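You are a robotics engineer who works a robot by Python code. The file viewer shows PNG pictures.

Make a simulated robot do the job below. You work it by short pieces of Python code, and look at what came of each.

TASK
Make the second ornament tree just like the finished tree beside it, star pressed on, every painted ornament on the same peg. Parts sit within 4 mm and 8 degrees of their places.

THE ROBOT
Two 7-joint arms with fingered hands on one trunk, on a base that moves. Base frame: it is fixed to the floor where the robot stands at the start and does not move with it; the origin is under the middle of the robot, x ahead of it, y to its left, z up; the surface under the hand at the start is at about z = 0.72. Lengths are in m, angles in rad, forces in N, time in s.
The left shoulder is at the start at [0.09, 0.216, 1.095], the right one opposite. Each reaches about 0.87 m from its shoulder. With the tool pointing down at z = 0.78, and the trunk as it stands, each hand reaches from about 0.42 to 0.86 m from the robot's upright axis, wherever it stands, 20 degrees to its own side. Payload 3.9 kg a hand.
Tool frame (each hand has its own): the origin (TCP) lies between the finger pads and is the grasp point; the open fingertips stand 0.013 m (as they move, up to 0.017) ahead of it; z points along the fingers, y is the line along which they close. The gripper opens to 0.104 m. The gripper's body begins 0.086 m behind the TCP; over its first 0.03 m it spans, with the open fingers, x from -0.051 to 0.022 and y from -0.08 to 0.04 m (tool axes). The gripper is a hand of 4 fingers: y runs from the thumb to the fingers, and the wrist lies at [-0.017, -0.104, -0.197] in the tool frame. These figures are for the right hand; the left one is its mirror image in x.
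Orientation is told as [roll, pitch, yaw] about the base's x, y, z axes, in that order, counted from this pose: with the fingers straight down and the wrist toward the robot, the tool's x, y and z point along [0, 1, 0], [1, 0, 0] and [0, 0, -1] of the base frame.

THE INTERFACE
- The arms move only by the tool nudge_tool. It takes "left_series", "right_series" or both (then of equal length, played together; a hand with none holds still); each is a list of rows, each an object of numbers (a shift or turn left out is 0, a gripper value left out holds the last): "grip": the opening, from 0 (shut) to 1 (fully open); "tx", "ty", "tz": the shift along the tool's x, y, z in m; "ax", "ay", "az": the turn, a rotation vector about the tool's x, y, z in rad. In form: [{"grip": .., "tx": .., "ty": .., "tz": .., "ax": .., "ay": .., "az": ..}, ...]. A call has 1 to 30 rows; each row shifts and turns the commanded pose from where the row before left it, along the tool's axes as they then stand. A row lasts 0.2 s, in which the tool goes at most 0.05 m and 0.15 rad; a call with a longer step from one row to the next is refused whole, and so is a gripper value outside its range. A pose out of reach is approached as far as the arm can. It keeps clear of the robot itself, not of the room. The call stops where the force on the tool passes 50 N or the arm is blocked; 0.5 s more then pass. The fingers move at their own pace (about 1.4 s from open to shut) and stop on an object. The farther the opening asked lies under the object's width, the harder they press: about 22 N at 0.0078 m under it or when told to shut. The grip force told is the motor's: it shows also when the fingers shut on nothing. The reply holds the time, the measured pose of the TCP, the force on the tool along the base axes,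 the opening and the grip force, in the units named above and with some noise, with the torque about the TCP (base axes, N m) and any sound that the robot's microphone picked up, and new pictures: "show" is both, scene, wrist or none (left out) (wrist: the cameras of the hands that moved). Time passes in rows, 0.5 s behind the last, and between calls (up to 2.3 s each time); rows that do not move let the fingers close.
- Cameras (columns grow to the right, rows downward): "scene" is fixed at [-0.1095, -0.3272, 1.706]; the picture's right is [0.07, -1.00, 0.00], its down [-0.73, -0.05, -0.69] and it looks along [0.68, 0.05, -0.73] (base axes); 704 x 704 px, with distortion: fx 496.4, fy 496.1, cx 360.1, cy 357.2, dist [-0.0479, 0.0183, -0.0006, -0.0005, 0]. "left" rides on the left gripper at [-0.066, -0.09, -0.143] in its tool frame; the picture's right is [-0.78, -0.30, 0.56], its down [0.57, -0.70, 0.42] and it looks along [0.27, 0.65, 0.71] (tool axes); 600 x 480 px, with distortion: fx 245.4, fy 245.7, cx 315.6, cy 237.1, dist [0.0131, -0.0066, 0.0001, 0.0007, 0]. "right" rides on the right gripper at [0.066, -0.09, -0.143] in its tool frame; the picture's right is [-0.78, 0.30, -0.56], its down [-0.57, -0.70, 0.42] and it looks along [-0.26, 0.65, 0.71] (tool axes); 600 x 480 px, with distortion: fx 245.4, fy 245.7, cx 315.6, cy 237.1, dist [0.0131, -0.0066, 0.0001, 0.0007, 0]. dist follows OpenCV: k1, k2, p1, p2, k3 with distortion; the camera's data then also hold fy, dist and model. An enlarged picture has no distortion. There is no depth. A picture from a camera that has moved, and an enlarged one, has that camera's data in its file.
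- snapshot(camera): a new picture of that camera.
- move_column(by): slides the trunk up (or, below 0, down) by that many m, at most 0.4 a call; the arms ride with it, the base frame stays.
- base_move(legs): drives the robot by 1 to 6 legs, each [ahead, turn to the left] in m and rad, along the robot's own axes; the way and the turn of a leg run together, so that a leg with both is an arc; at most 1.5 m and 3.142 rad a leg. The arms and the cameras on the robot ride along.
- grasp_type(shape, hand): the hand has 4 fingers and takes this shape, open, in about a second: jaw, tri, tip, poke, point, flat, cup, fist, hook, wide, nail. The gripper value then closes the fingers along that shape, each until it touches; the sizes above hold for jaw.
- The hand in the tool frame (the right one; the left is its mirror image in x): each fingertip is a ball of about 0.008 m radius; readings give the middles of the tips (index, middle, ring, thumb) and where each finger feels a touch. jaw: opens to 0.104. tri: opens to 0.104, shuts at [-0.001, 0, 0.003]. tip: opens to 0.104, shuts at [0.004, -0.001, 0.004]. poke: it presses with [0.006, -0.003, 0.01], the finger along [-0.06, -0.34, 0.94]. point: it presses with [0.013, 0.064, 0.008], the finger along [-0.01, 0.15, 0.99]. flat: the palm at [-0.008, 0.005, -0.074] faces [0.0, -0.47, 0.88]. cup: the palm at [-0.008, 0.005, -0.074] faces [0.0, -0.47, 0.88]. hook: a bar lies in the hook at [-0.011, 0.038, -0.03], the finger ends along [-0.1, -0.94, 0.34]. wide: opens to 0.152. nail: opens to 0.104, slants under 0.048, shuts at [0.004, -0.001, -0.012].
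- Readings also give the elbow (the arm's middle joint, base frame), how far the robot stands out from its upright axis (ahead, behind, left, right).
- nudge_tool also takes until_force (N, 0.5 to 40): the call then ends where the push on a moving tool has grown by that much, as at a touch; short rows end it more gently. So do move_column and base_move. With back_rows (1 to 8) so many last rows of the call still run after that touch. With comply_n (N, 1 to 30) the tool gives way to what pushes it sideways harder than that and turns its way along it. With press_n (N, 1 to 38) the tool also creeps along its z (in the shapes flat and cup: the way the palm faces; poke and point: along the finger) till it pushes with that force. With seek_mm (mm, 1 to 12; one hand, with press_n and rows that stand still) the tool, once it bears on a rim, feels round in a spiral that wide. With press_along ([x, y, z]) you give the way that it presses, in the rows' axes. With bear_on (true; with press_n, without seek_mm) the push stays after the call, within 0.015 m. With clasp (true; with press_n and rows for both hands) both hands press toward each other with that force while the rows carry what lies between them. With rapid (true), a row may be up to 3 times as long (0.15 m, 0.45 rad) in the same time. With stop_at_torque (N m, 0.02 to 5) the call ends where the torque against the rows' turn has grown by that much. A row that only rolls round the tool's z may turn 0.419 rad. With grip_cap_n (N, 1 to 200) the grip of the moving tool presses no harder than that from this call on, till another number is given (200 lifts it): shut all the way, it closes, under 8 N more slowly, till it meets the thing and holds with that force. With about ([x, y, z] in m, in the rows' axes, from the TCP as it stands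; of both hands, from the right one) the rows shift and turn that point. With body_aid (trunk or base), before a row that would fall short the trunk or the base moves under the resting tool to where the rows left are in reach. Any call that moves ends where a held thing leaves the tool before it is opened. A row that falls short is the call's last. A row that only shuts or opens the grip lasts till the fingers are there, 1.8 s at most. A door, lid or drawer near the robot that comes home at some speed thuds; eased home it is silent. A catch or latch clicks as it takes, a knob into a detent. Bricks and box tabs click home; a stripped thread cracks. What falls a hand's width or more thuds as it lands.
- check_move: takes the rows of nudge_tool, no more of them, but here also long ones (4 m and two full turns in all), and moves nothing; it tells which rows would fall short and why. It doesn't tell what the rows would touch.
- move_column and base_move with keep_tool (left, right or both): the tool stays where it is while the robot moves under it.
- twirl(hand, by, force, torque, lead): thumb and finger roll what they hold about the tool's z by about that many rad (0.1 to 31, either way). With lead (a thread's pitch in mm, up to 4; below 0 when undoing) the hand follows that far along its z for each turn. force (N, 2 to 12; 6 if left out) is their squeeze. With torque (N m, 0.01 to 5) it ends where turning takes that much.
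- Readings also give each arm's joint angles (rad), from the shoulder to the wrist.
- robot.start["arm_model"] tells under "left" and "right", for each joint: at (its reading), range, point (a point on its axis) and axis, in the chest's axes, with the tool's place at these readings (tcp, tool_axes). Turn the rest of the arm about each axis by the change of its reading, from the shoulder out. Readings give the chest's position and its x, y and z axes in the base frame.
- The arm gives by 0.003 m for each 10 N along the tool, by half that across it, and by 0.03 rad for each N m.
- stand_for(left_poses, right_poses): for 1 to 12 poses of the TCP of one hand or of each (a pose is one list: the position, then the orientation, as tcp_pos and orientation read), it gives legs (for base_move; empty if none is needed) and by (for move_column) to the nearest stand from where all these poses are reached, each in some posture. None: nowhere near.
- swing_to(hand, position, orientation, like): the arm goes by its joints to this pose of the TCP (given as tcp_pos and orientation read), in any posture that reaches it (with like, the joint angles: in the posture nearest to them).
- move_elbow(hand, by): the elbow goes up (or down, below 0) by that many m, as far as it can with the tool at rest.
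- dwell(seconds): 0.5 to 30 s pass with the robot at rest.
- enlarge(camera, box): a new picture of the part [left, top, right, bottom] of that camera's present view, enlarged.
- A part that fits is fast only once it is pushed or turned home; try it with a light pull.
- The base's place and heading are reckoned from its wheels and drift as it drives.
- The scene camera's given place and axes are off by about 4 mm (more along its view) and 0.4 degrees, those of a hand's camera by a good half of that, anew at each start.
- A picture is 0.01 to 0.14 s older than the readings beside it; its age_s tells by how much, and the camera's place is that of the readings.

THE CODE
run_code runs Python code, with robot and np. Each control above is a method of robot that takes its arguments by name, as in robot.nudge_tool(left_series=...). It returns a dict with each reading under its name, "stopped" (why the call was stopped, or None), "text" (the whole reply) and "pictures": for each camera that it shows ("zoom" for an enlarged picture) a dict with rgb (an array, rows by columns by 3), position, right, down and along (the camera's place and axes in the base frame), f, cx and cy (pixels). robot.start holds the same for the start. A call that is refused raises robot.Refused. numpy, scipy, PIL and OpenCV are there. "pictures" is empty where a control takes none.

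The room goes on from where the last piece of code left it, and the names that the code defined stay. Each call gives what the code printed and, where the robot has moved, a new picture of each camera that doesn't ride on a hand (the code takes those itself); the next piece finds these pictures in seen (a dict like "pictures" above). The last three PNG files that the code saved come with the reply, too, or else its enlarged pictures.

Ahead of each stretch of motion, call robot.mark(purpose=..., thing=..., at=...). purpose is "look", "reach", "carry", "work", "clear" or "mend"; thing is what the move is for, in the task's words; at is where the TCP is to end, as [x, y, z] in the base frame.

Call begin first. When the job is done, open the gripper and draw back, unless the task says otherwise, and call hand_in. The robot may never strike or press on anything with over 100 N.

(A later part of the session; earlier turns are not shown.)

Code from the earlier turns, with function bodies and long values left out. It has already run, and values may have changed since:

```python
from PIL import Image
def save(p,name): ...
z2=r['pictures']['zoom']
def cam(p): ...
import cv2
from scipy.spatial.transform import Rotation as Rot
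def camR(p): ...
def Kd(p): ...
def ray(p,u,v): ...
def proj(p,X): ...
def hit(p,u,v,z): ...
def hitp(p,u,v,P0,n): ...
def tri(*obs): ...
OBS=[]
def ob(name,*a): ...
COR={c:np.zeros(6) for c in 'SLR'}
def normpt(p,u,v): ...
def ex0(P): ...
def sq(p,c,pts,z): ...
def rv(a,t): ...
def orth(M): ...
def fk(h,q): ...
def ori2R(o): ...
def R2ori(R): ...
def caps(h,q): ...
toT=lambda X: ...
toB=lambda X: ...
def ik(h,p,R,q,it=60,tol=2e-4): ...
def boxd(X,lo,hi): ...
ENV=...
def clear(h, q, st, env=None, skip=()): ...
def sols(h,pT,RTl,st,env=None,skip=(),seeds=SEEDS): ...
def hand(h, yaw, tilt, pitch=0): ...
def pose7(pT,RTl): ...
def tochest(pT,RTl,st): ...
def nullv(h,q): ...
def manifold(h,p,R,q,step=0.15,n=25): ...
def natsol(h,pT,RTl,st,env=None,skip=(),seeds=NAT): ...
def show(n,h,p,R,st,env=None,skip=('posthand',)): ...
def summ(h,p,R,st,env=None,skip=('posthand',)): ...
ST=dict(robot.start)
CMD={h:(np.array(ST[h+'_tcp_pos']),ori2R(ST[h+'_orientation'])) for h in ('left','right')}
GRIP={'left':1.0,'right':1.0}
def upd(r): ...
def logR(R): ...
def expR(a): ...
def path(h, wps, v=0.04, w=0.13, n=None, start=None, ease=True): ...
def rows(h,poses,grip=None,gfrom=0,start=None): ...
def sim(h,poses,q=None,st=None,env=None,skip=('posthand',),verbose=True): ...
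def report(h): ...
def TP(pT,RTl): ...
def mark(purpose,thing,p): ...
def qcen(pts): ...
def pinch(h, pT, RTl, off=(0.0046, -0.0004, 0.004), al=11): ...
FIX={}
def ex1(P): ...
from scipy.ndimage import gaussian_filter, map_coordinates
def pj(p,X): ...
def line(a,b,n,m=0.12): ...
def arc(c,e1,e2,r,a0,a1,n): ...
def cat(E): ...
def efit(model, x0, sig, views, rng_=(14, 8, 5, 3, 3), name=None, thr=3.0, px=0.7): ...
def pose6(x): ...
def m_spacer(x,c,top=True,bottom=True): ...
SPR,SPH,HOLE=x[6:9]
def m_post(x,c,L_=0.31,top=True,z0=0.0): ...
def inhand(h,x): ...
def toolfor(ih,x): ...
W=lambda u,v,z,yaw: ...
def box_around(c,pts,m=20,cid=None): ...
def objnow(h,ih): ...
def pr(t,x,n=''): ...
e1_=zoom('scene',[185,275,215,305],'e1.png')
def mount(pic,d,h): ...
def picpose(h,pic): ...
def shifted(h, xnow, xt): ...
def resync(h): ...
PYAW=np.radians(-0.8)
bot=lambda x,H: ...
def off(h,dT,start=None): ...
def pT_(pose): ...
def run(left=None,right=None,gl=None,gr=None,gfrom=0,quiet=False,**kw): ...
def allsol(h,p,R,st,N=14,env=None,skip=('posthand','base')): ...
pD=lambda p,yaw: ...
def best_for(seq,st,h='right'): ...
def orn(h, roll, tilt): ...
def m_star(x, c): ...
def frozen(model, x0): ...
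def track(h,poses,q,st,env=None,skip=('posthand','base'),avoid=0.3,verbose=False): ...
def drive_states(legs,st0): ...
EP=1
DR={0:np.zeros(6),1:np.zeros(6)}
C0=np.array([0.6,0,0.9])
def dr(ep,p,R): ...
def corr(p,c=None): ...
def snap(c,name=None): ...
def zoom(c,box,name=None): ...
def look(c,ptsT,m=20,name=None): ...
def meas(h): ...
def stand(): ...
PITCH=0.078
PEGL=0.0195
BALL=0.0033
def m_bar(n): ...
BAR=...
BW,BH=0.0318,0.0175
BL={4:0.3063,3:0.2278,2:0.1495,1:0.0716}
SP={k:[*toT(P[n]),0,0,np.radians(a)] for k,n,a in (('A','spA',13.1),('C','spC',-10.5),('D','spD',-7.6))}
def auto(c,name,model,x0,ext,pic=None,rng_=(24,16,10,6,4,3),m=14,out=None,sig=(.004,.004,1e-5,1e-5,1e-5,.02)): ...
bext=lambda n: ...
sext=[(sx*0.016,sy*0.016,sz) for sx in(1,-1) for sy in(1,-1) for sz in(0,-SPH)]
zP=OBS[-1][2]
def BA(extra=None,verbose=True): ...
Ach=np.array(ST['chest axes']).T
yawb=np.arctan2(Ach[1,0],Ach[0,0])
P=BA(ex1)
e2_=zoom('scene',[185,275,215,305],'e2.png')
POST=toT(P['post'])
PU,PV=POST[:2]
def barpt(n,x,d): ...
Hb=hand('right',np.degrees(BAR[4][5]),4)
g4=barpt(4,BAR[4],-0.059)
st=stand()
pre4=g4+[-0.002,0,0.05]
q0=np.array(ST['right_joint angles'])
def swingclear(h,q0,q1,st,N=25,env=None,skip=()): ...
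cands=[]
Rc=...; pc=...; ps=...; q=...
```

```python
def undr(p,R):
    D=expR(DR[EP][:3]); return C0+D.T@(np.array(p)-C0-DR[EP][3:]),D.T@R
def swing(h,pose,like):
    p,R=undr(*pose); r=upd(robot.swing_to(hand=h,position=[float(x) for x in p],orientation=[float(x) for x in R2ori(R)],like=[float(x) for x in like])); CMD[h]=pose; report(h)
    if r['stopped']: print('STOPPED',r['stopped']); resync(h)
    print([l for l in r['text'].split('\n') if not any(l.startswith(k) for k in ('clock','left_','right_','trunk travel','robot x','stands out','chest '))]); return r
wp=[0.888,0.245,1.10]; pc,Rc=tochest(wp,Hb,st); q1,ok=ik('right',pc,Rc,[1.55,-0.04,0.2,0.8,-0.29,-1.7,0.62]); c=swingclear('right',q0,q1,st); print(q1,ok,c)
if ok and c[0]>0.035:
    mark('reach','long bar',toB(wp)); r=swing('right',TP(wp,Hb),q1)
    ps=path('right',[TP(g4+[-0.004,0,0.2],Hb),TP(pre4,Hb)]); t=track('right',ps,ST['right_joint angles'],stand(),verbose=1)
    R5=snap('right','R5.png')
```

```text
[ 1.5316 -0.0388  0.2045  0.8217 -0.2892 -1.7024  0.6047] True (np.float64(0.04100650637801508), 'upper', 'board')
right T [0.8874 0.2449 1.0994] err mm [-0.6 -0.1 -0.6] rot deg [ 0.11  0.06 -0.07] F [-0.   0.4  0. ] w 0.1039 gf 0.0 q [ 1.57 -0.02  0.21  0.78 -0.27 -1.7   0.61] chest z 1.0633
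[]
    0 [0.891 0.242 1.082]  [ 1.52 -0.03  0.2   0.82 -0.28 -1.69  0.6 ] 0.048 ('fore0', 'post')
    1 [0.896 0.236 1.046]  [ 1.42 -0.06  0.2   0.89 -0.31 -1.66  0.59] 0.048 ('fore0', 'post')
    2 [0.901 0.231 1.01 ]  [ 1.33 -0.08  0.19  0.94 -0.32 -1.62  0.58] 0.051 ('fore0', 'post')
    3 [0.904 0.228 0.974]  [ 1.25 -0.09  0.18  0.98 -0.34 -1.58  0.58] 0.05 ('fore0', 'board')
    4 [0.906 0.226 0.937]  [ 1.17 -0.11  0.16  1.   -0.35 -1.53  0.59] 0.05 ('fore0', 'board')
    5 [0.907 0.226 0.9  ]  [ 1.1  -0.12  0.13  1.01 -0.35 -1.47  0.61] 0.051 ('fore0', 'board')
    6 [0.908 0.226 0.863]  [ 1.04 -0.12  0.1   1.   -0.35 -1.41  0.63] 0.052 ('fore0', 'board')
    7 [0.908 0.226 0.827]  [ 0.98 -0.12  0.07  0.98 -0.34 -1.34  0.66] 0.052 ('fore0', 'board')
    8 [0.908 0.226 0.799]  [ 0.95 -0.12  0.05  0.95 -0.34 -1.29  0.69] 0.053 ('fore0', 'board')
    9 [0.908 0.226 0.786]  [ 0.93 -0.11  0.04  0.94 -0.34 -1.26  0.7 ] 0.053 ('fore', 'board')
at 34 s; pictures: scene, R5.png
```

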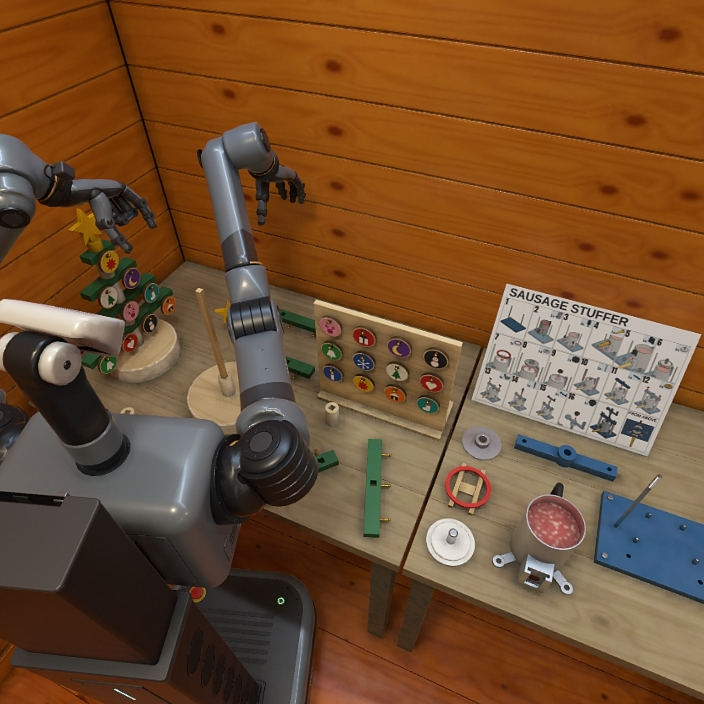

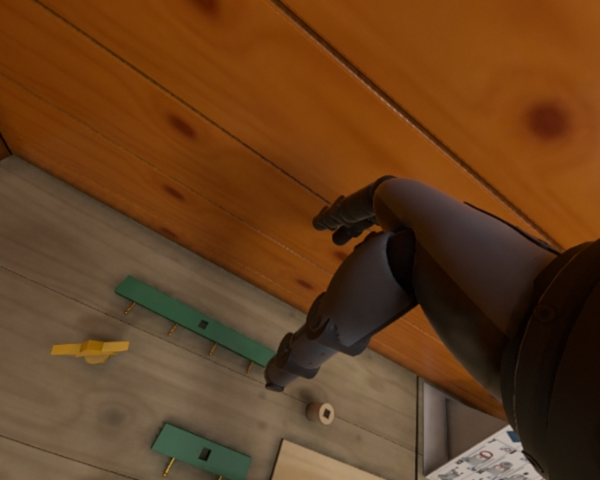

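```python
for n in (4,2): auto('right','b%dh'%n,m_bar(n),BAR[n],bext(n),out='f_%d.png'%n,rng_=(12,8,5,3))
auto('right','spD',m_spacer,SP['D'],sext,m=30,rng_=(12,8,5,3))
P=BA(ex1); BAR[4][:3]=toT(P['b4h']); g4=barpt(4,BAR[4],-0.059); g4[2]=0.7362; pre4=g4+[-0.001,0,0.035]
ps=path('right',[TP(g4+[-0.004,0,0.2],Hb),TP(pre4,Hb)],v=0.035); t=track('right',ps,ST['right_joint angles'],stand()); print(t[0],t[1],t[3],np.round(t[2][-1],2))
if t[0][0]>0.03:
    mark('reach','long bar',toB(pre4)); r=run(right=ps+[ps[-1]],gr=0.56); print(clear('right',np.array(ST['right_joint angles']),stand()),ST['right_fingertips'])
    x,z=auto('right',None,m_bar(4),BAR[4],[(0.03,0.12,0),(-0.04,0.12,0),(0.03,-0.09,0),(-0.04,-0.09,0)],out='f1.png',m=30)
```

```text
right b4h shift mm [ 2.1 -0.1 -0. ] yaw -1.4 (194, 199)
right b2h shift mm [ 1.6 -0.6 -0. ] yaw -1.4 (61, 105)
right spD shift mm [ 2.6  0.7 -0. ] yaw -7.8 (132, 140)
rms 0.54 {'S': array([ 0.0017,  0.0037, -0.0044,  0.0008,  0.0018,  0.0053]), 'L': array([ 0.0018, -0.0031,  0.0026, -0.0013, -0.0015, -0.006 ]), 'R': array([-0.0047, -0.0011, -0.0012,  0.0001, -0.0015, -0.0039])} drift [ 0.      0.      0.0038 -0.      0.0021 -0.    ]
 big [('t_b4nl', 'S', [-3.3, 0.0]), ('t_b3nl', 'S', [-3.0, 0.0])]
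(0.047, 'fore0', 'post', 1) 0.28 True [ 0.92 -0.11  0.03  0.9  -0.34 -1.22  0.72]
right T [0.9106 0.2267 0.7692] err mm [ 0.6  0.4 -2. ] rot deg [ 0.22 -0.16  0.05] F [-0.8 -0.9 -0.3] w 0.0583 gf 0.1 q [ 0.92  0.22 -0.54  1.    0.17 -1.25  1.  ] chest z 1.0723
(np.float64(-0.00012356433930785227), 'fore', 'board') [[0.0103, 0.0371, 0.0035], [-0.0103, 0.0369, 0.0042], [-0.0335, 0.0367, -0.0004], [-0.0003, -0.0382, 0.0035]]
right None shift mm [-0.1  1.1  0. ] yaw -1.5 (157, 163)
at 37 s; pictures: scene, f_4.png, f_2.png, f1.png
```

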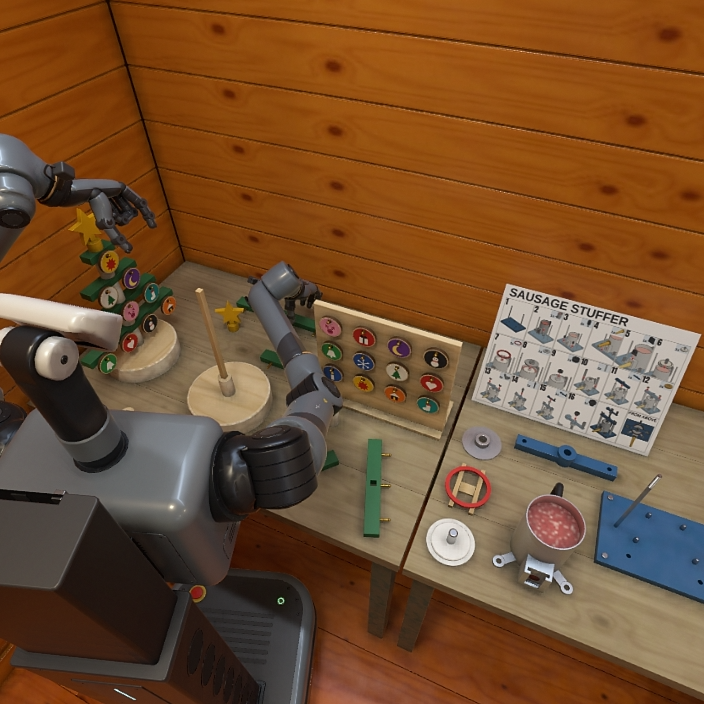

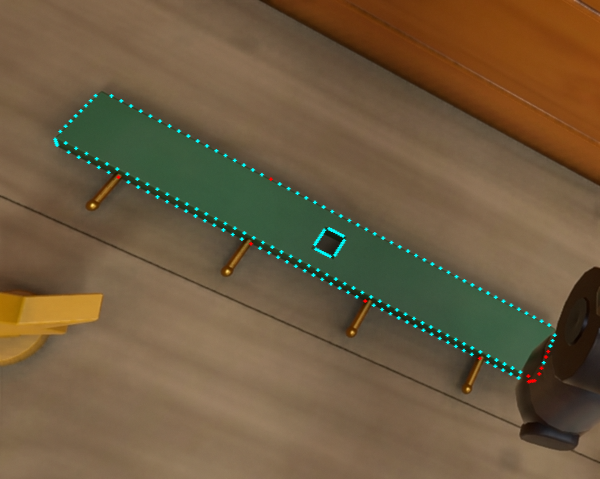

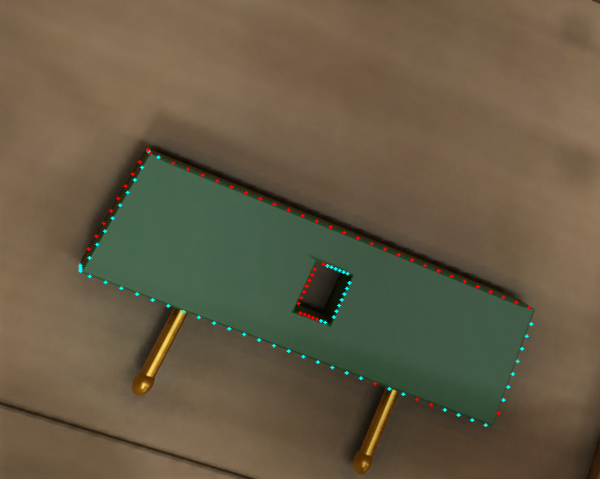

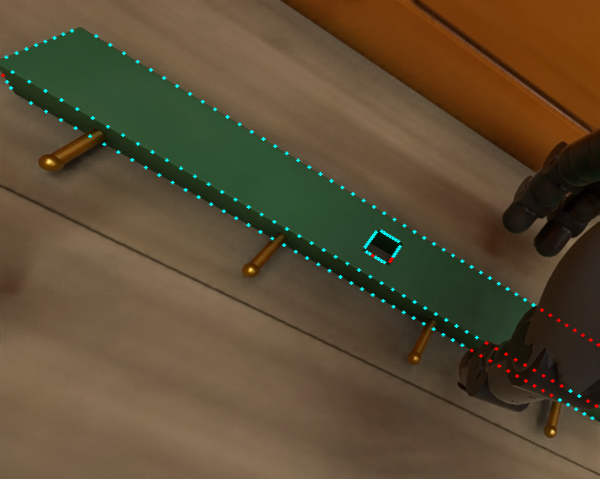

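```python
OBS.append(('b4h','R',z,*pj(corr(z),[pose6(x)[0]])[0]))
g1=zoom('scene',[300,285,460,445],'g1.png')
print('board shift px',cv2.phaseCorrelate(*[cv2.cvtColor(a['rgb'],cv2.COLOR_RGB2GRAY)[150:450,230:530].astype(np.float32) for a in (z2,g1)]))
g2=look('left',[[0.70,0.06,1.02],[0.70,0.06,0.85],[0.80,0.2,0.95],[0.58,0.1,0.95]],30,'g2.png')
ENV['board']=([0.702,-0.26,0.7],[0.715,0.061,1.023]); ENV['discs']=([0.68,-0.245,0.80],[0.702,0.043,1.006])
q=np.array(ST['right_joint angles']); print(clear('right',q,stand()),ST['right_elbow'])
p,R,_,_=fk('right',q)
for qq in manifold('right',p,R,q,0.2,5): print(np.round(qq,2),fk('right',qq)[2][3][2]+stand()[3],clear('right',qq,stand()))
```

```text
board shift px ((-0.007760319777389668, 0.0006700076308447933), 0.9888193170759413)
(np.float64(0.009305489109791627), 'fore0', 'discs') [0.4967, -0.2065, 0.9227]
[ 0.93 -0.14  0.11  0.88 -0.4  -1.19  0.69] 0.9164480853464743 (np.float64(0.05583125440023216), 'fore', 'post')
[ 0.91 -0.08 -0.03  0.9  -0.29 -1.21  0.74] 0.9127730313611601 (np.float64(0.05671821302383724), 'fore0', 'discs')
[ 0.9  -0.01 -0.16  0.92 -0.17 -1.23  0.8 ] 0.9112178487066459 (np.float64(0.044197098486299324), 'fore0', 'discs')
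[ 0.9   0.07 -0.29  0.94 -0.06 -1.24  0.86] 0.9120927723212704 (np.float64(0.03172606986922484), 'fore0', 'discs')
[ 0.9   0.14 -0.42  0.97  0.05 -1.25  0.93] 0.9156517959054514 (np.float64(0.01986507198968647), 'fore0', 'discs')
[ 0.92  0.22 -0.54  1.    0.17 -1.25  1.  ] 0.9220721961636265 (np.float64(0.009305489109791627), 'fore0', 'discs')
[ 0.95  0.29 -0.67  1.02  0.28 -1.24  1.07] 0.931358944654282 (np.float64(-0.0009647331275124543), 'fore', 'discs')
[ 0.98  0.36 -0.8   1.05  0.38 -1.22  1.14] 0.9434479073309011 (np.float64(-0.011804198304600427), 'fore', 'discs')
[ 1.03  0.43 -0.92  1.07  0.49 -1.2   1.21] 0.9580755394241088 (np.float64(-0.021280358882400645), 'fore', 'discs')
[ 1.08  0.49 -1.05  1.1   0.59 -1.17  1.28] 0.974850848475644 (np.float64(-0.02901490107986333), 'fore', 'discs')
[ 1.15  0.54 -1.19  1.12  0.68 -1.13  1.35] 0.993281129136591 (np.float64(-0.034602736043743365), 'fore', 'discs')
at 37 s; pictures: g1.png, g2.png
```

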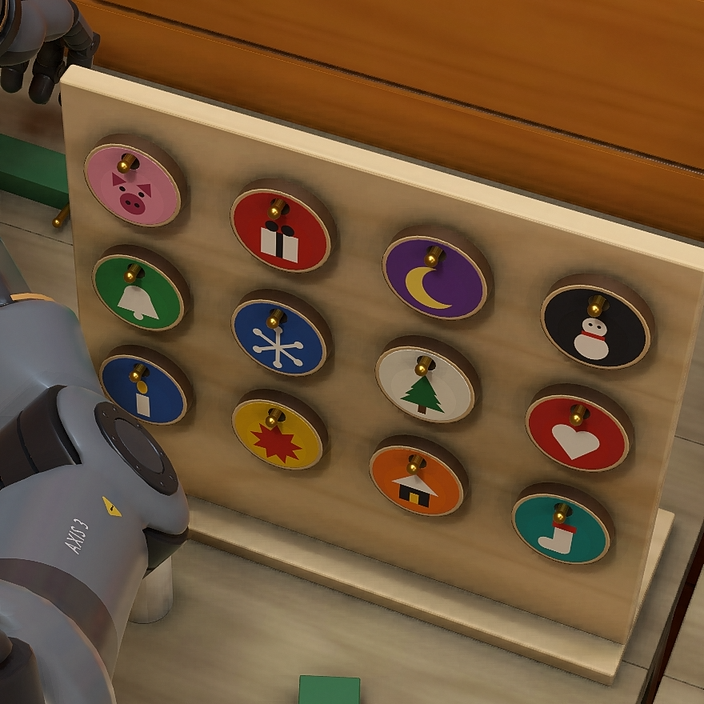

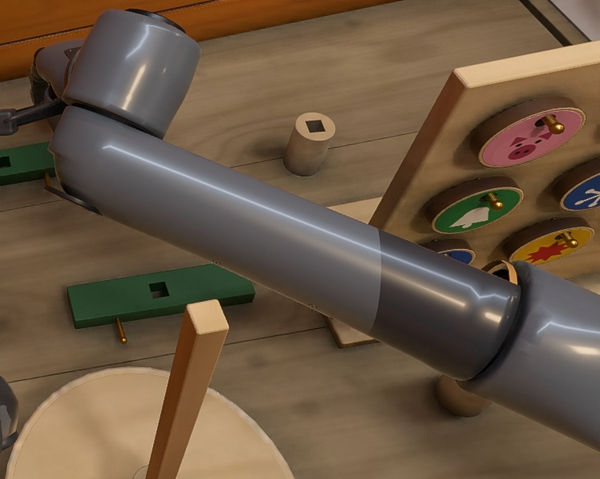

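```python
mark('reach','long bar',toB(g4))
r=upd(robot.move_elbow(hand='right',by=-0.012)); report('right'); print(clear('right',np.array(ST['right_joint angles']),stand()),ST['right_elbow'],r['stopped'],r['text'].split('\n')[-1])
P=BA(ex1); BAR[4][:3]=toT(P['b4h'])
x,z=auto('right',None,m_bar(4),BAR[4],[(0.03,0.12,0),(-0.04,0.12,0),(0.03,-0.09,0),(-0.04,-0.09,0)],m=30,sig=(.004,.004,.003,1e-5,1e-5,.02))
p,R=meas('right'); po,Ro=pose6(x); print('tips in bar frame',[np.round(Ro.T@(p+R@np.array(t)-po),4) for t in ST['right_fingertips']],x[:3])
```

```text
right T [0.9101 0.2258 0.7693] err mm [ 0.1 -0.4 -1.9] rot deg [ 0.28 -0.01  0.02] F [0.2 0.2 1. ] w 0.0583 gf 0.2 q [ 0.9   0.12 -0.38  0.96  0.03 -1.25  0.92] chest z 1.071
(np.float64(0.021785532665113405), 'fore0', 'discs') [0.4979, -0.184, 0.9168] None chest axes: [[0.9999, -0.0108, -0.0002], [0.0108, 0.9999, -0.0005], [0.0002, 0.0005, 1.0]]
rms 0.54 {'S': array([ 0.0017,  0.0032, -0.0042,  0.0014,  0.0018,  0.005 ]), 'L': array([ 0.0016, -0.0034,  0.0027, -0.0013, -0.0016, -0.0063]), 'R': array([-0.0045, -0.0019, -0.0007,  0.0005, -0.0013, -0.0038])} drift [ 0.      0.      0.0036  0.      0.002  -0.    ]
 big [('t_b4nl', 'S', [-3.3, 0.0]), ('t_b3nl', 'S', [-3.0, 0.0])]
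right None shift mm [-0.8 -1.  -0.4] yaw -1.5 (160, 164)
tips in bar frame [array([ 0.0371, -0.0481,  0.0277]), array([ 0.037 , -0.0686,  0.0255]), array([ 0.0369, -0.0921,  0.0284]), array([-0.0381, -0.0589,  0.027 ])] [0.9117 0.2844 0.7388]
at 37 s; pictures: scene, 153_zoom.png
```

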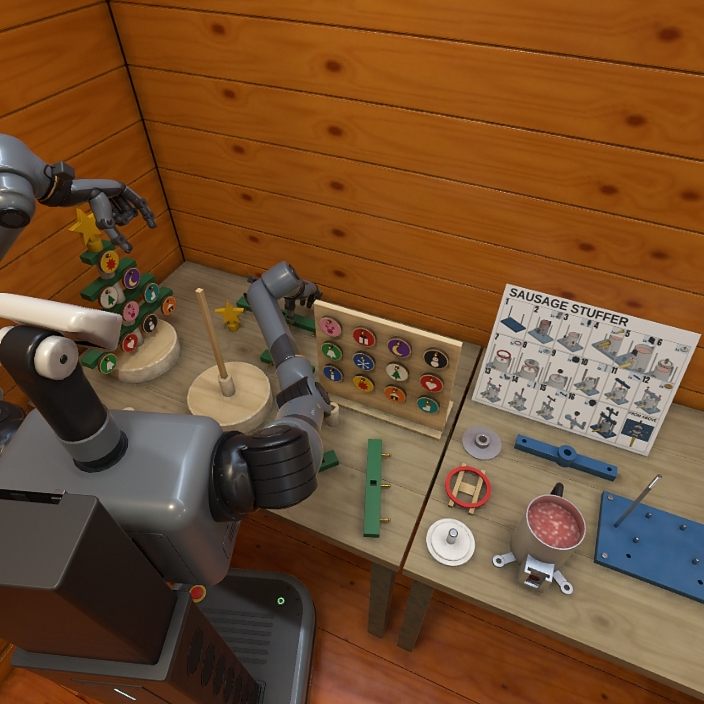

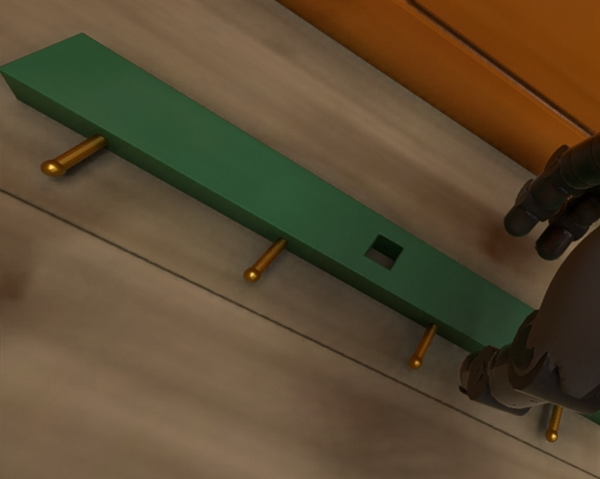

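```python
def column(by,**kw):
    r=upd(robot.move_column(by=float(by),**kw))
    for h in CMD:
        if kw.get('keep_tool') not in (h,'both'): CMD[h]=(CMD[h][0]+[0,0,by],CMD[h][1])
        if r['stopped']: CMD[h]=(meas(h)[0],CMD[h][1])
    if r['stopped']: print('STOPPED',r['stopped'])
    return r
def grip(h,g,**kw):
    r=upd(robot.nudge_tool(**{h+'_series':[dict(grip=float(g))]},**kw)); GRIP[h]=g; report(h); print(' tips',ST[h+'_fingertips'],'touch',ST.get(h+'_touch'),r['stopped']); return r
r=column(-0.0333,until_force=5); report('right')
x,z=auto('right',None,m_bar(4),x,[(0.03,0.12,0),(-0.04,0.12,0),(0.03,-0.09,0),(-0.04,-0.09,0)],m=30,sig=(.004,.004,.003,1e-5,1e-5,.02),out='f1.png')
p,R=meas('right'); po,Ro=pose6(x); tb=np.array([Ro.T@(p+R@np.array(t)-po) for t in ST['right_fingertips']]); print(tb,x[:3],clear('right',np.array(ST['right_joint angles']),stand()))
if abs(tb[1,2]+0.008)<0.002 and abs(tb[1,0]+tb[3,0])<0.006:
    xb0=x.copy(); r=grip('right',0.0,grip_cap_n=22); print(clear('right',np.array(ST['right_joint angles']),stand()))
    x,z=auto('right',None,m_bar(4),x,[(0.03,0.12,0),(-0.04,0.12,0),(0.03,-0.09,0),(-0.04,-0.09,0)],m=30,sig=(.004,.004,.003,.02,.02,.02),out='f2.png'); pr('held',x)
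```

```text
right T [0.911  0.2246 0.7356] err mm [ 1.  -1.5 -2.3] rot deg [ 0.2  -0.19  0.04] F [ 0.2 -0.3 -0.7] w 0.0583 gf 0.0 q [ 0.9   0.12 -0.38  0.96  0.02 -1.25  0.91] chest z 1.0402
right None shift mm [ 1.  -1.  -0.3] yaw -1.5 (147, 149)
[[ 0.037  -0.0482 -0.0055]
 [ 0.0368 -0.0687 -0.0077]
 [ 0.0367 -0.0922 -0.0048]
 [-0.0383 -0.0589 -0.0065]] [0.9127 0.2834 0.7385] (np.float64(0.02286253446040501), 'fore0', 'discs')
right T [0.9112 0.2248 0.7355] err mm [ 1.1 -1.3 -2.4] rot deg [ 0.21 -0.21  0.06] F [-0.1  0.3  0.2] w 0.0232 gf 21.8 q [ 0.9   0.12 -0.38  0.96  0.02 -1.24  0.91] chest z 1.0401
 tips [[0.0077, 0.0196, 0.0036], [-0.0109, 0.0187, 0.0043], [-0.031, 0.0181, 0.0006], [0.0001, -0.0232, 0.0038]] touch [[0.0084, 0.0143, 0.004], [-0.011, 0.0138, 0.0042], [-0.0307, 0.0137, 0.0014], [0.0001, -0.0174, 0.0037]] None
(np.float64(0.022712250528468578), 'fore0', 'discs')
right None shift mm [ 0.2 -0.  -0.9] yaw -3.6 (148, 154)
held [0.9129 0.2834 0.7376] [ 0.35 -0.61 -3.64] []
at 42 s; pictures: scene, f1.png, f2.png
```

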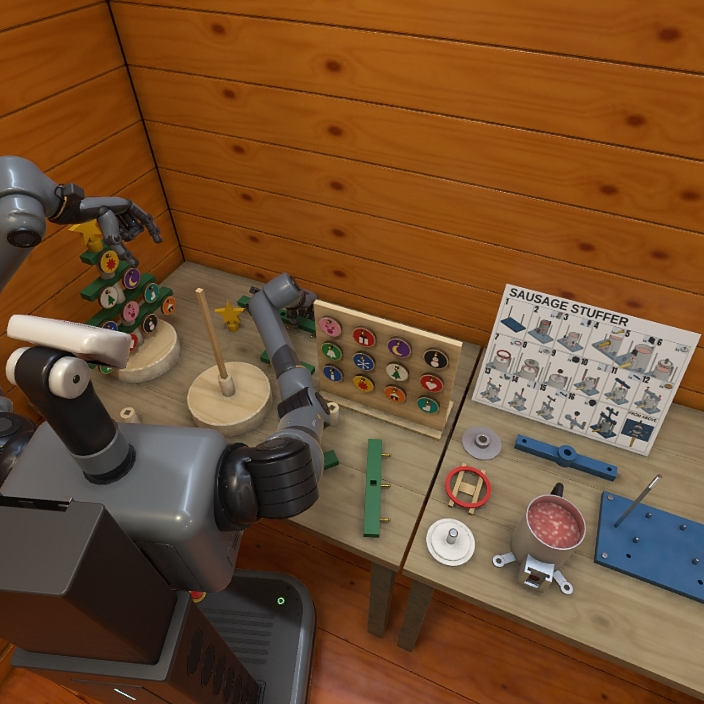

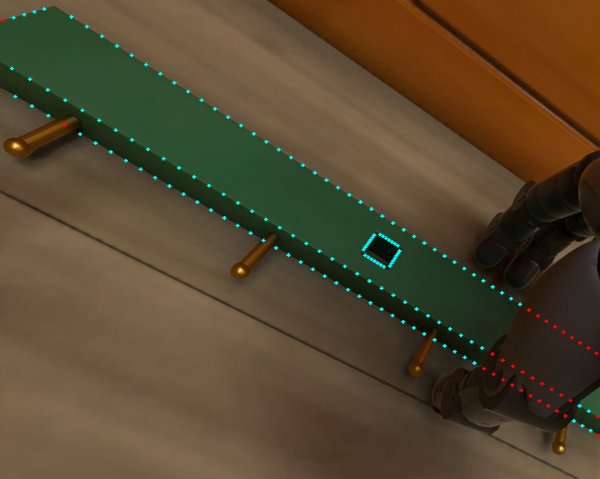

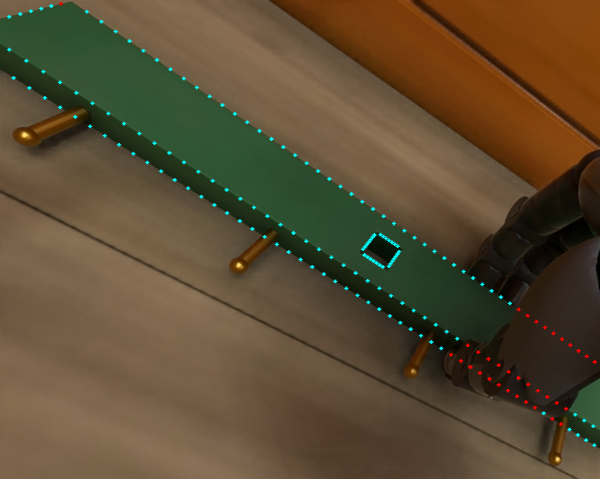

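```python
IH=inhand('right',x)
mark('carry','long bar',toB(toT(meas('right')[0])+[0,0,0.25]))
r=column(0.25); report('right'); print(ST['right_fingertips'],ST.get('right_touch'))
xk=objnow('right',IH); pr('kin',xk)
x,z=auto('right',None,m_bar(4),xk,[(0.03,0.15,0),(-0.04,0.15,0),(0.03,-0.12,0),(-0.04,-0.12,0)],m=20,sig=(.003,.003,.003,.05,.05,.03),out='f2.png'); pr('held',x)
```

```text
right T [0.9102 0.2255 0.9853] err mm [ 0.1 -0.6 -2.6] rot deg [ 0.08 -0.11  0.05] F [-0.5  0.6 -0.2] w 0.0232 gf 22.0 q [ 0.9   0.12 -0.38  0.96  0.02 -1.25  0.91] chest z 1.287
[[0.0086, 0.0198, 0.0039], [-0.0109, 0.0187, 0.0043], [-0.0313, 0.0175, -0.0001], [0.0001, -0.0232, 0.0038]] [[0.0099, 0.0153, 0.0037], [-0.0111, 0.0131, 0.0043], [-0.031, 0.0135, 0.0003], [-0.0001, -0.0184, 0.0029]]
kin [0.9119 0.2841 0.9873] [ 0.21 -0.51 -3.64] [] 
Traceback (most recent call last):
  File "code58", line 6, in <module>
    x,z=auto('right',None,m_bar(4),xk,[(0.03,0.15,0),(-0.04,0.15,0),(0.03,-0.12,0),(-0.04,-0.12,0)],m=20,sig=(.003,.003,.003,.05,.05,.03),out='f2.png'); pr('held',x)
        ~~~~^^^^^^^^^^^^^^^^^^^^^^^^^^^^^^^^^^^^^^^^^^^^^^^^^^^^^^^^^^^^^^^^^^^^^^^^^^^^^^^^^^^^^^^^^^^^^^^^^^^^^^^^^^^^^^^^^^^^^^^^^^^^^^^^^^^^^^^^^^^
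  File "code49", line 6, in auto
    z=pic or look(c,pts,m); x,sd,k=efit(model,x0,sig,[corr(z)],rng_=rng_,name=out)
                                   ~~~~^^^^^^^^^^^^^^^^^^^^^^^^^^^^^^^^^^^^^^^^^^^
  File "code26", line 33, in efit
    f=res(x); J=np.array([(res(x+1e-6*e)-f)/1e-6 for e in np.eye(len(x))]).T
  File "code26", line 31, in res
    return np.concatenate([(((pj(v,model(y,v['position'])[0])-e)*nn).sum(1))[ok]/px for v,(e,nn,ok) in zip(views,M)])
                              ~~~~~~~~~~~~~~~~~~~~~~~~~~~~~~~^~
ValueError: operands could not be broadcast together with shapes (148,2) (208,2)
at 46 s; pictures: scene, 167_zoom.png
```

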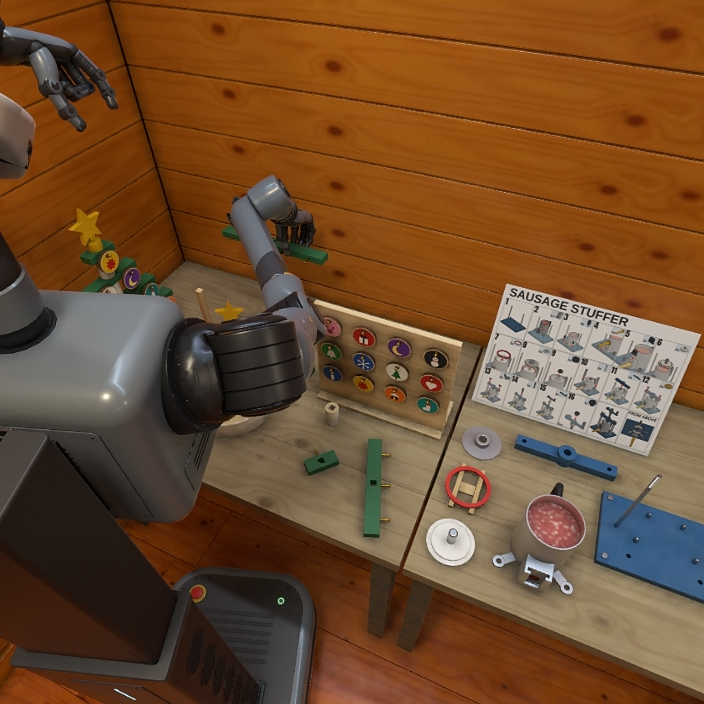

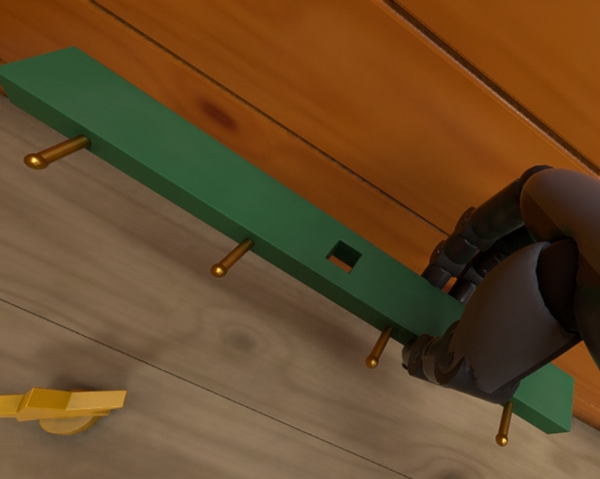

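```python
XREF=[None]
def efit(model,x0,sig,views,rng_=(14,8,5,3,3),name=None,thr=3.0,px=0.7):
    x=np.array(x0,float); x0=x.copy(); sig=np.array(sig,float); ims=[gaussian_filter(v['rgb'].astype(float),(1.0,1.0,0)) for v in views]
    for k in rng_:
        M=[]; XREF[0]=x.copy()
        for v,im in zip(views,ims):
            X,T=model(x,v['position']); u=pj(v,X); t=pj(v,X+1e-4*T)-u; t/=np.linalg.norm(t,axis=1)[:,None]+1e-12; nn=np.c_[-t[:,1],t[:,0]]
            s=np.arange(-k-1,k+1.01,0.5); prof=0
            for o in (-2,0,2):
                Q=u[:,None,:]+s[None,:,None]*nn[:,None,:]+o*t[:,None,:]
                prof=prof+np.stack([map_coordinates(im[:,:,c],[Q[...,1],Q[...,0]],order=1,mode='nearest') for c in range(3)],-1)/3
            gm=np.linalg.norm(prof[:,3:-1]-prof[:,1:-3],axis=-1); sc=s[2:-2]
            j=(gm*np.exp(-0.5*(sc/(1.2*k))**2)).argmax(1); jj=np.clip(j,1,len(sc)-2); ar=np.arange(len(j))
            a,b,c=gm[ar,jj-1],gm[ar,jj],gm[ar,jj+1]; den=a-2*b+c; d=sc[jj]+0.5*np.clip(0.5*(a-c)/np.where(np.abs(den)<1e-6,-1e-6,den),-1,1)
            H,W=im.shape[:2]; ok=(b>thr)&(j==jj)&(u[:,0]>4)&(u[:,0]<W-4)&(u[:,1]>4)&(u[:,1]<H-4)
            if v.get('mask') is not None:
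                ui=np.clip(u.round().astype(int),0,[W-1,H-1]); ok&=~v['mask'][ui[:,1],ui[:,0]]
            M.append((u+d[:,None]*nn,nn,ok))
        def res(y):
            return np.concatenate([(((pj(v,model(y,v['position'])[0])-e)*nn).sum(1))[ok]/px for v,(e,nn,ok) in zip(views,M)])
        for it in range(4):
            f=res(x); J=np.array([(res(x+1e-6*e)-f)/1e-6 for e in np.eye(len(x))]).T
            c_=max(1.2,k/3/px) if it<2 else max(1.2,k/6/px); w=1/(1+(f/c_)**2)/max(1,(k/4)**2)
            A=J.T@(J*w[:,None])+np.diag(1/sig**2); x=x-np.linalg.solve(A,J.T@(w*f)+(x-x0)/sig**2)
    f=res(x); sd=np.sqrt(np.diag(np.linalg.inv(A)))
    if name:
        outs=[]
        for v,(e,nn,ok) in zip(views,M):
            im=v['rgb'].copy(); u=pj(v,model(x,v['position'])[0]); good=ok&(np.abs(((u-e)*nn).sum(1))<1.5)
            for a,gd in zip(u,good):
                if np.abs(a).max()<5000: cv2.circle(im,(int(round(a[0]*8)),int(round(a[1]*8))),8,(0,255,255) if gd else (255,0,0),-1,cv2.LINE_AA,3)
            outs.append(im)
        H=max(o.shape[0] for o in outs); Image.fromarray(np.concatenate([np.pad(o,((0,H-o.shape[0]),(0,0),(0,0))) for o in outs],1)).save(name)
    XREF[0]=None
    return x,sd,(int((np.abs(f*px)<1.5).sum()),len(f))
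def ball(cn,r,c,n=12,away=None):
    d=(c-cn)/np.linalg.norm(c-cn); a=np.array([0,0,1.]) if away is None else away; f1=a-(a@d)*d; f1/=np.linalg.norm(f1); f2=np.cross(d,f1)
    return arc(cn,f1,f2,r,-1.9 if away is not None else -np.pi,1.9 if away is not None else np.pi,n)
def m_bar(n):
    def f(x,c):
        p,R=pose6(x); e1,e2,e3=R.T; Lh,W,H,pl,pt,br=(x[6:12] if len(x)>6 else (BL[n],BW,BH,PEGL,PITCH,BALL)); Lh=Lh/2; W=W/2; a=HOLE/2; E=[]
        pr_,Rr_=pose6(x if XREF[0] is None else XREF[0]); cl=Rr_.T@(c-pr_); D=np.linalg.norm(cl)
        vis=[(cl[1]-Lh)/D>0.1,(-cl[0]-W)/D>0.1,(-cl[1]-Lh)/D>0.1,(cl[0]-W)/D>0.1]
        if XREF[0] is not None and len(x)>6: Lr,Wr=XREF[0][6]/2,XREF[0][7]/2; vis=[(cl[1]-Lr)/D>0.1,(-cl[0]-Wr)/D>0.1,(-cl[1]-Lr)/D>0.1,(cl[0]-Wr)/D>0.1]
        cs=[p+W*sx*e1+Lh*sy*e2 for sx,sy in((1,1),(-1,1),(-1,-1),(1,-1))]
        for i in range(4):
            k=8 if i%2==0 else 12*n+4; E.append(line(cs[i],cs[(i+1)%4],k,0.12 if i%2==0 else 0.02))
            if vis[i]: E.append(line(cs[i]-H*e3,cs[(i+1)%4]-H*e3,k,0.12 if i%2==0 else 0.02))
            if vis[i]!=vis[i-1]: E.append(line(cs[i],cs[i]-H*e3,4,0.2))
        hs=[p+a*(sx*e1+sy*e2) for sx,sy in((1,1),(-1,1),(-1,-1),(1,-1))]; E+=[line(hs[i],hs[(i+1)%4],7,0.15) for i in range(4)]
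        for i in range(n): E.append(ball(p-(W+pl)*e1+(i-(n-1)/2)*pt*e2-H/2*e3,br,c,10,-e1))
        return cat(E)
    return f
z=look('right',[toT(pose6(xk)[0]+pose6(xk)[1]@np.array(e)) for e in [(0.03,0.15,0),(-0.04,0.15,0),(0.03,-0.15,0),(-0.04,-0.15,0)]],10)
x,sd,k=efit(m_bar(4),list(xk)+[BL[4],BW,BH,PEGL,PITCH,BALL],[.003,.003,.003,.05,.05,.03,1e-5,.0005,.0005,.001,.0005,.0005],[corr(z)],rng_=(10,8,6,4,3,3),name='f2.png'); pr('held',x,k); print(sd)
```

```text
held [0.9118 0.2842 0.9862] [-1.62  0.24 -3.85] [0.3063 0.0316 0.0171 0.0158 0.0783 0.0024] (206, 216)
[0.0001 0.0001 0.0001 0.001  0.0065 0.0005 0.     0.0001 0.0003 0.0001 0.0002 0.0001]
at 46 s; pictures: f2.png
```

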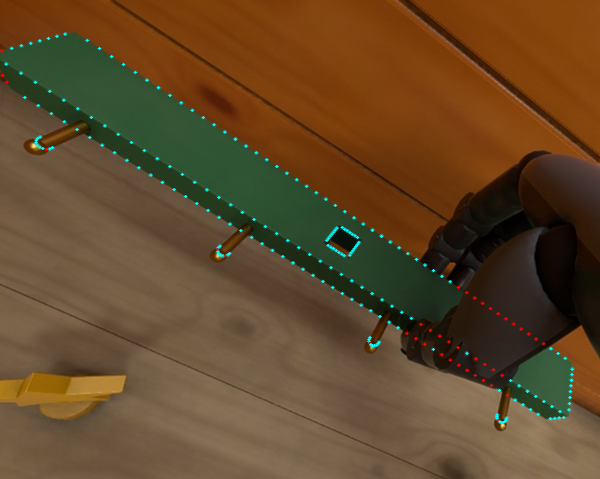

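```python
po,Ro=pose6(x); print([np.round(Ro.T@(hitp(corr(z),*uv,po-BH/2*Ro[:,2],Ro[:,2])-po),4) for uv in [(32.5,146),(217,255),(372,347),(501,425)]])
IH=inhand('right',x[:6]); POST=toT(P['post']); PU,PV=POST[:2]; print(POST)
W=lambda u,v,z:toolfor(IH,[u,v,z,0,0,PYAW]); zt=POST[2]+BH
ps=path('right',[W(0.86,0.275,1.05),W(0.72,0.255,zt+0.03),W(PU+0.02,PV,zt+0.018),W(PU,PV,zt+0.008)],v=0.04)
t=track('right',ps,ST['right_joint angles'],stand(),verbose=2); print(t[0],t[1],t[3]); print(robot.check_move(right_series=rows('right',ps))['text'].split('\n')[0])
```

```text
[array([-0.0353,  0.1184, -0.0087]), array([-0.0349,  0.0396, -0.0087]), array([-0.0348, -0.04  , -0.0087]), array([-0.0352, -0.1184, -0.0087])]
[0.5825 0.2443 1.0855]
    0 [0.9   0.224 1.003]  [ 0.86  0.13 -0.37  1.08  0.02 -1.32  0.89] 0.085 ('fore0', 'board')
    2 [0.852 0.215 1.056]  [ 0.76  0.14 -0.34  1.43  0.01 -1.53  0.83] 0.1 ('fore0', 'discs')
    4 [0.796 0.206 1.102]  [ 0.7   0.12 -0.34  1.69 -0.03 -1.75  0.83] 0.103 ('elbow', 'self')
    6 [0.73  0.197 1.13 ]  [ 0.63  0.06 -0.38  1.92 -0.12 -1.93  0.81] 0.078 ('elbow', 'self')
    8 [0.657 0.189 1.127]  [ 0.43 -0.22 -0.42  2.08 -0.48 -1.98  0.61] 0.005 ('elbow', 'self')
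    10 [0.595 0.186 1.115]  [ 0.22 -0.31 -0.61  2.2  -0.67 -1.98  0.59] -0.055 ('elbow', 'self')
(-0.065, 'elbow', 'self', 11) 0.03 True
every row is in reach
at 46 s; pictures: scene
```

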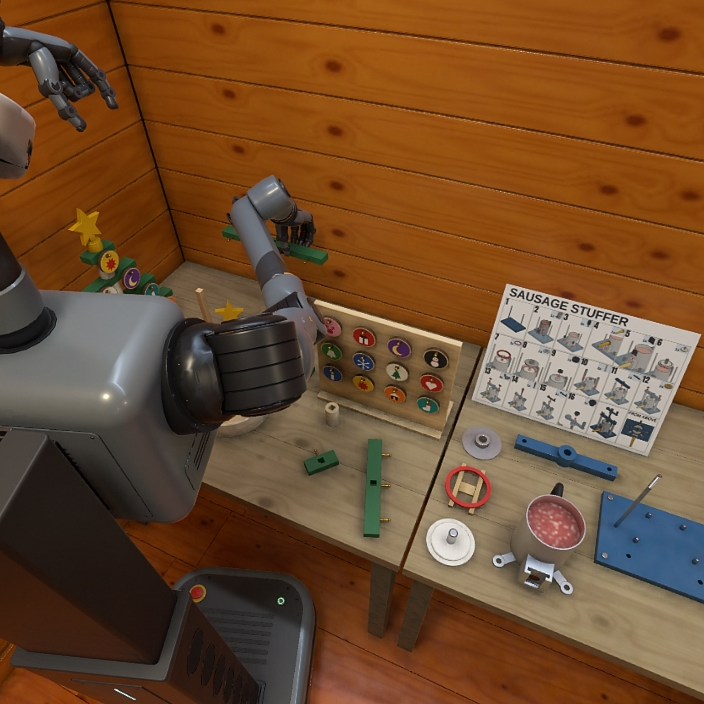

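```python
PEGL,PITCH=0.0191,0.0788
mark('carry','long bar',ps[-1][0]); r=run(right=ps+[ps[-1]]); print(clear('right',np.array(ST['right_joint angles']),stand()))
xk=objnow('right',IH); pr('kin',xk)
zr=look('right',[xk[:3]+[0,0.13,0],xk[:3]+[0,-0.13,0],[PU,PV,0.77]],15,'h1.png')
zl=look('left',[xk[:3]+[0,0.08,0],xk[:3]+[0,-0.05,0],[PU,PV,0.77]],20,'h2.png')
zs=look('scene',[xk[:3]+[0,0.1,0],xk[:3]+[0,-0.1,0],[PU,PV,1.0]],15,'h3.png')
```

```text
right T [0.5831 0.1871 1.1049] err mm [-0.9  1.4 -3.6] rot deg [-0.09 -0.24 -0.03] F [-0.3  0.1 -1. ] w 0.0229 gf 22.0 q [ 0.85  0.76 -0.99  2.48  0.53 -2.01  1.78] chest z 1.2877
(np.float64(0.09291681397530349), 'palm', 'post')
kin [0.5816 0.2457 1.1073] [-0.09 -0.24 -0.83] []
at 49 s; pictures: scene, h1.png, h2.png, h3.png
```

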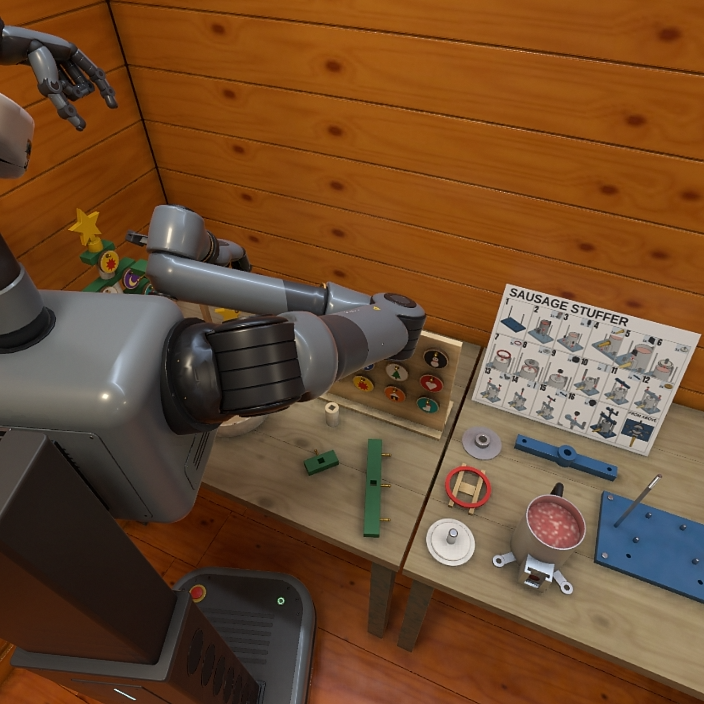

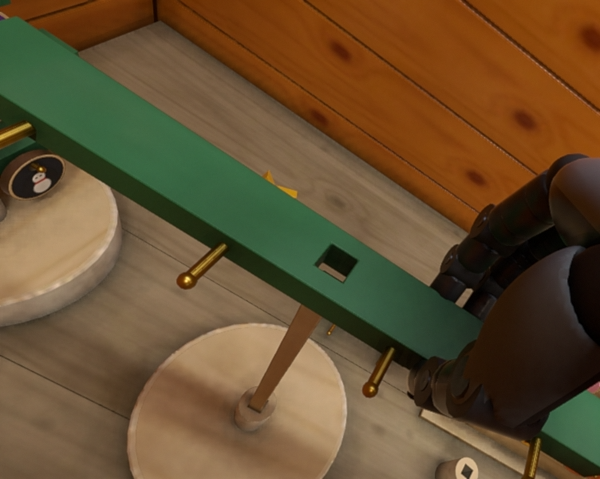

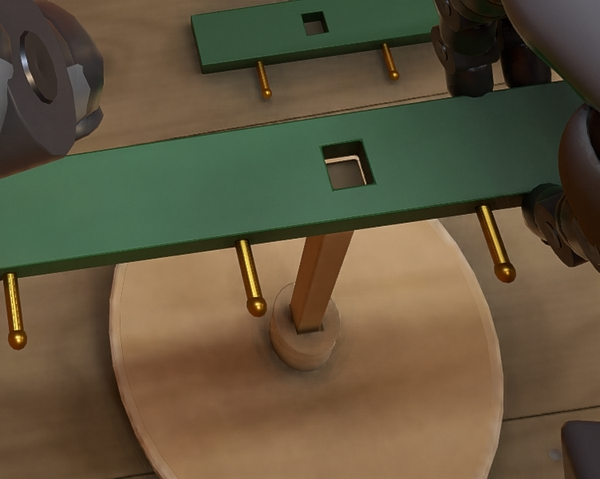

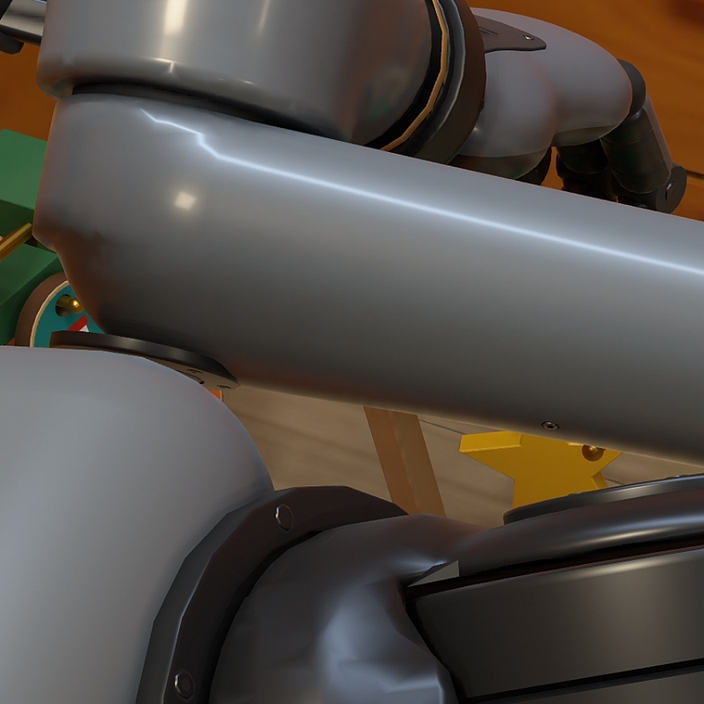

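```python
def m_post(x,c,L_=0.25,top=True,z0=0.0):
    p,R=pose6(x); e1,e2,e3=R.T; E=[]; sg=((1,1),(-1,1),(-1,-1),(1,-1))
    cs=[p+0.0059*(sx*e1+sy*e2) for sx,sy in sg]
    if top: E+=[line(cs[i],cs[(i+1)%4],6,0.22) for i in range(4)]
    cs=[p+0.00565*(sx*e1+sy*e2) for sx,sy in sg]
    pr_,Rr_=pose6(x if XREF[0] is None else XREF[0]); cr=[pr_+0.00565*(sx*Rr_[:,0]+sy*Rr_[:,1]) for sx,sy in sg]
    d=(c-pr_)[:2]; nrm=np.array([-d[1],d[0]]); sd_=[(q-c)[:2]@nrm/np.linalg.norm((q-c)[:2]) for q in cr]
    for i in (int(np.argmin(sd_)),int(np.argmax(sd_))): E.append(line(cs[i]-z0*e3,cs[i]-L_*e3,int(max(10,(L_-z0)/0.005)),0.02))
    return cat(E)
xr,sd,k=efit(m_bar(4),xk,[.002,.002,.002,.02,.02,.02],[corr(zr)],rng_=(6,4,3,3)); pr('bar R',xr,k)
xl,sd,k=efit(m_bar(4),xr,[.003,.003,1e-5,.002,.002,.02],[corr(zl)],rng_=(10,6,4,3,3),name='f1.png'); pr('bar L',xl,k)
x0=[*POST,0,0,PYAW]
pl,sd,k=efit(lambda x,c:m_post(x,c,0.24,False,0.09),x0,[.003,.003,1e-5,1e-5,1e-5,1e-5],[corr(zl)],rng_=(10,6,4,3,3),name='f2.png'); pr('post L',pl,k); print(sd[:2])
zr2=look('right',[[PU,PV,1.06],[PU,PV,0.8]],25)
prr,sd,k=efit(lambda x,c:m_post(x,c,0.24,False,0.035),x0,[.003,.003,1e-5,1e-5,1e-5,1e-5],[corr(zr2)],rng_=(10,6,4,3,3),name='f3.png'); pr('post R',prr,k); print(sd[:2])
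zl2=look('left',[xk[:3]],14); im=cv2.resize(zl2['rgb'][140:340,200:400],None,fx=3,fy=3,interpolation=cv2.INTER_CUBIC)
p_,R_=pose6(x0)
for a in pj(corr(zl2),[p_+R_@np.array([sx*.006,sy*.006,0]) for sx,sy in((1,1),(-1,1),(-1,-1),(1,-1))]): cv2.circle(im,(int((a[0]-200+.5)*3),int((a[1]-140+.5)*3)),3,(0,255,255),-1)
Image.fromarray(im).save('f4.png'); print(zl2['f'])
```

```text
bar R [0.5824 0.2461 1.1061] [-0.81 -0.05 -0.93] [] (161, 165)
bar L [0.5825 0.2442 1.1061] [-0.82  0.18 -0.93] [] (129, 146)
post L [0.5828 0.2435 1.0855] [ 0.  -0.  -0.8] [] (57, 57)
[0.0005 0.0004]
post R [0.5806 0.2446 1.0855] [ 0.   0.  -0.8] [] (81, 81)
[0.0003 0.    ]
3655.9
at 49 s; pictures: f2.png, f3.png, f4.png
```

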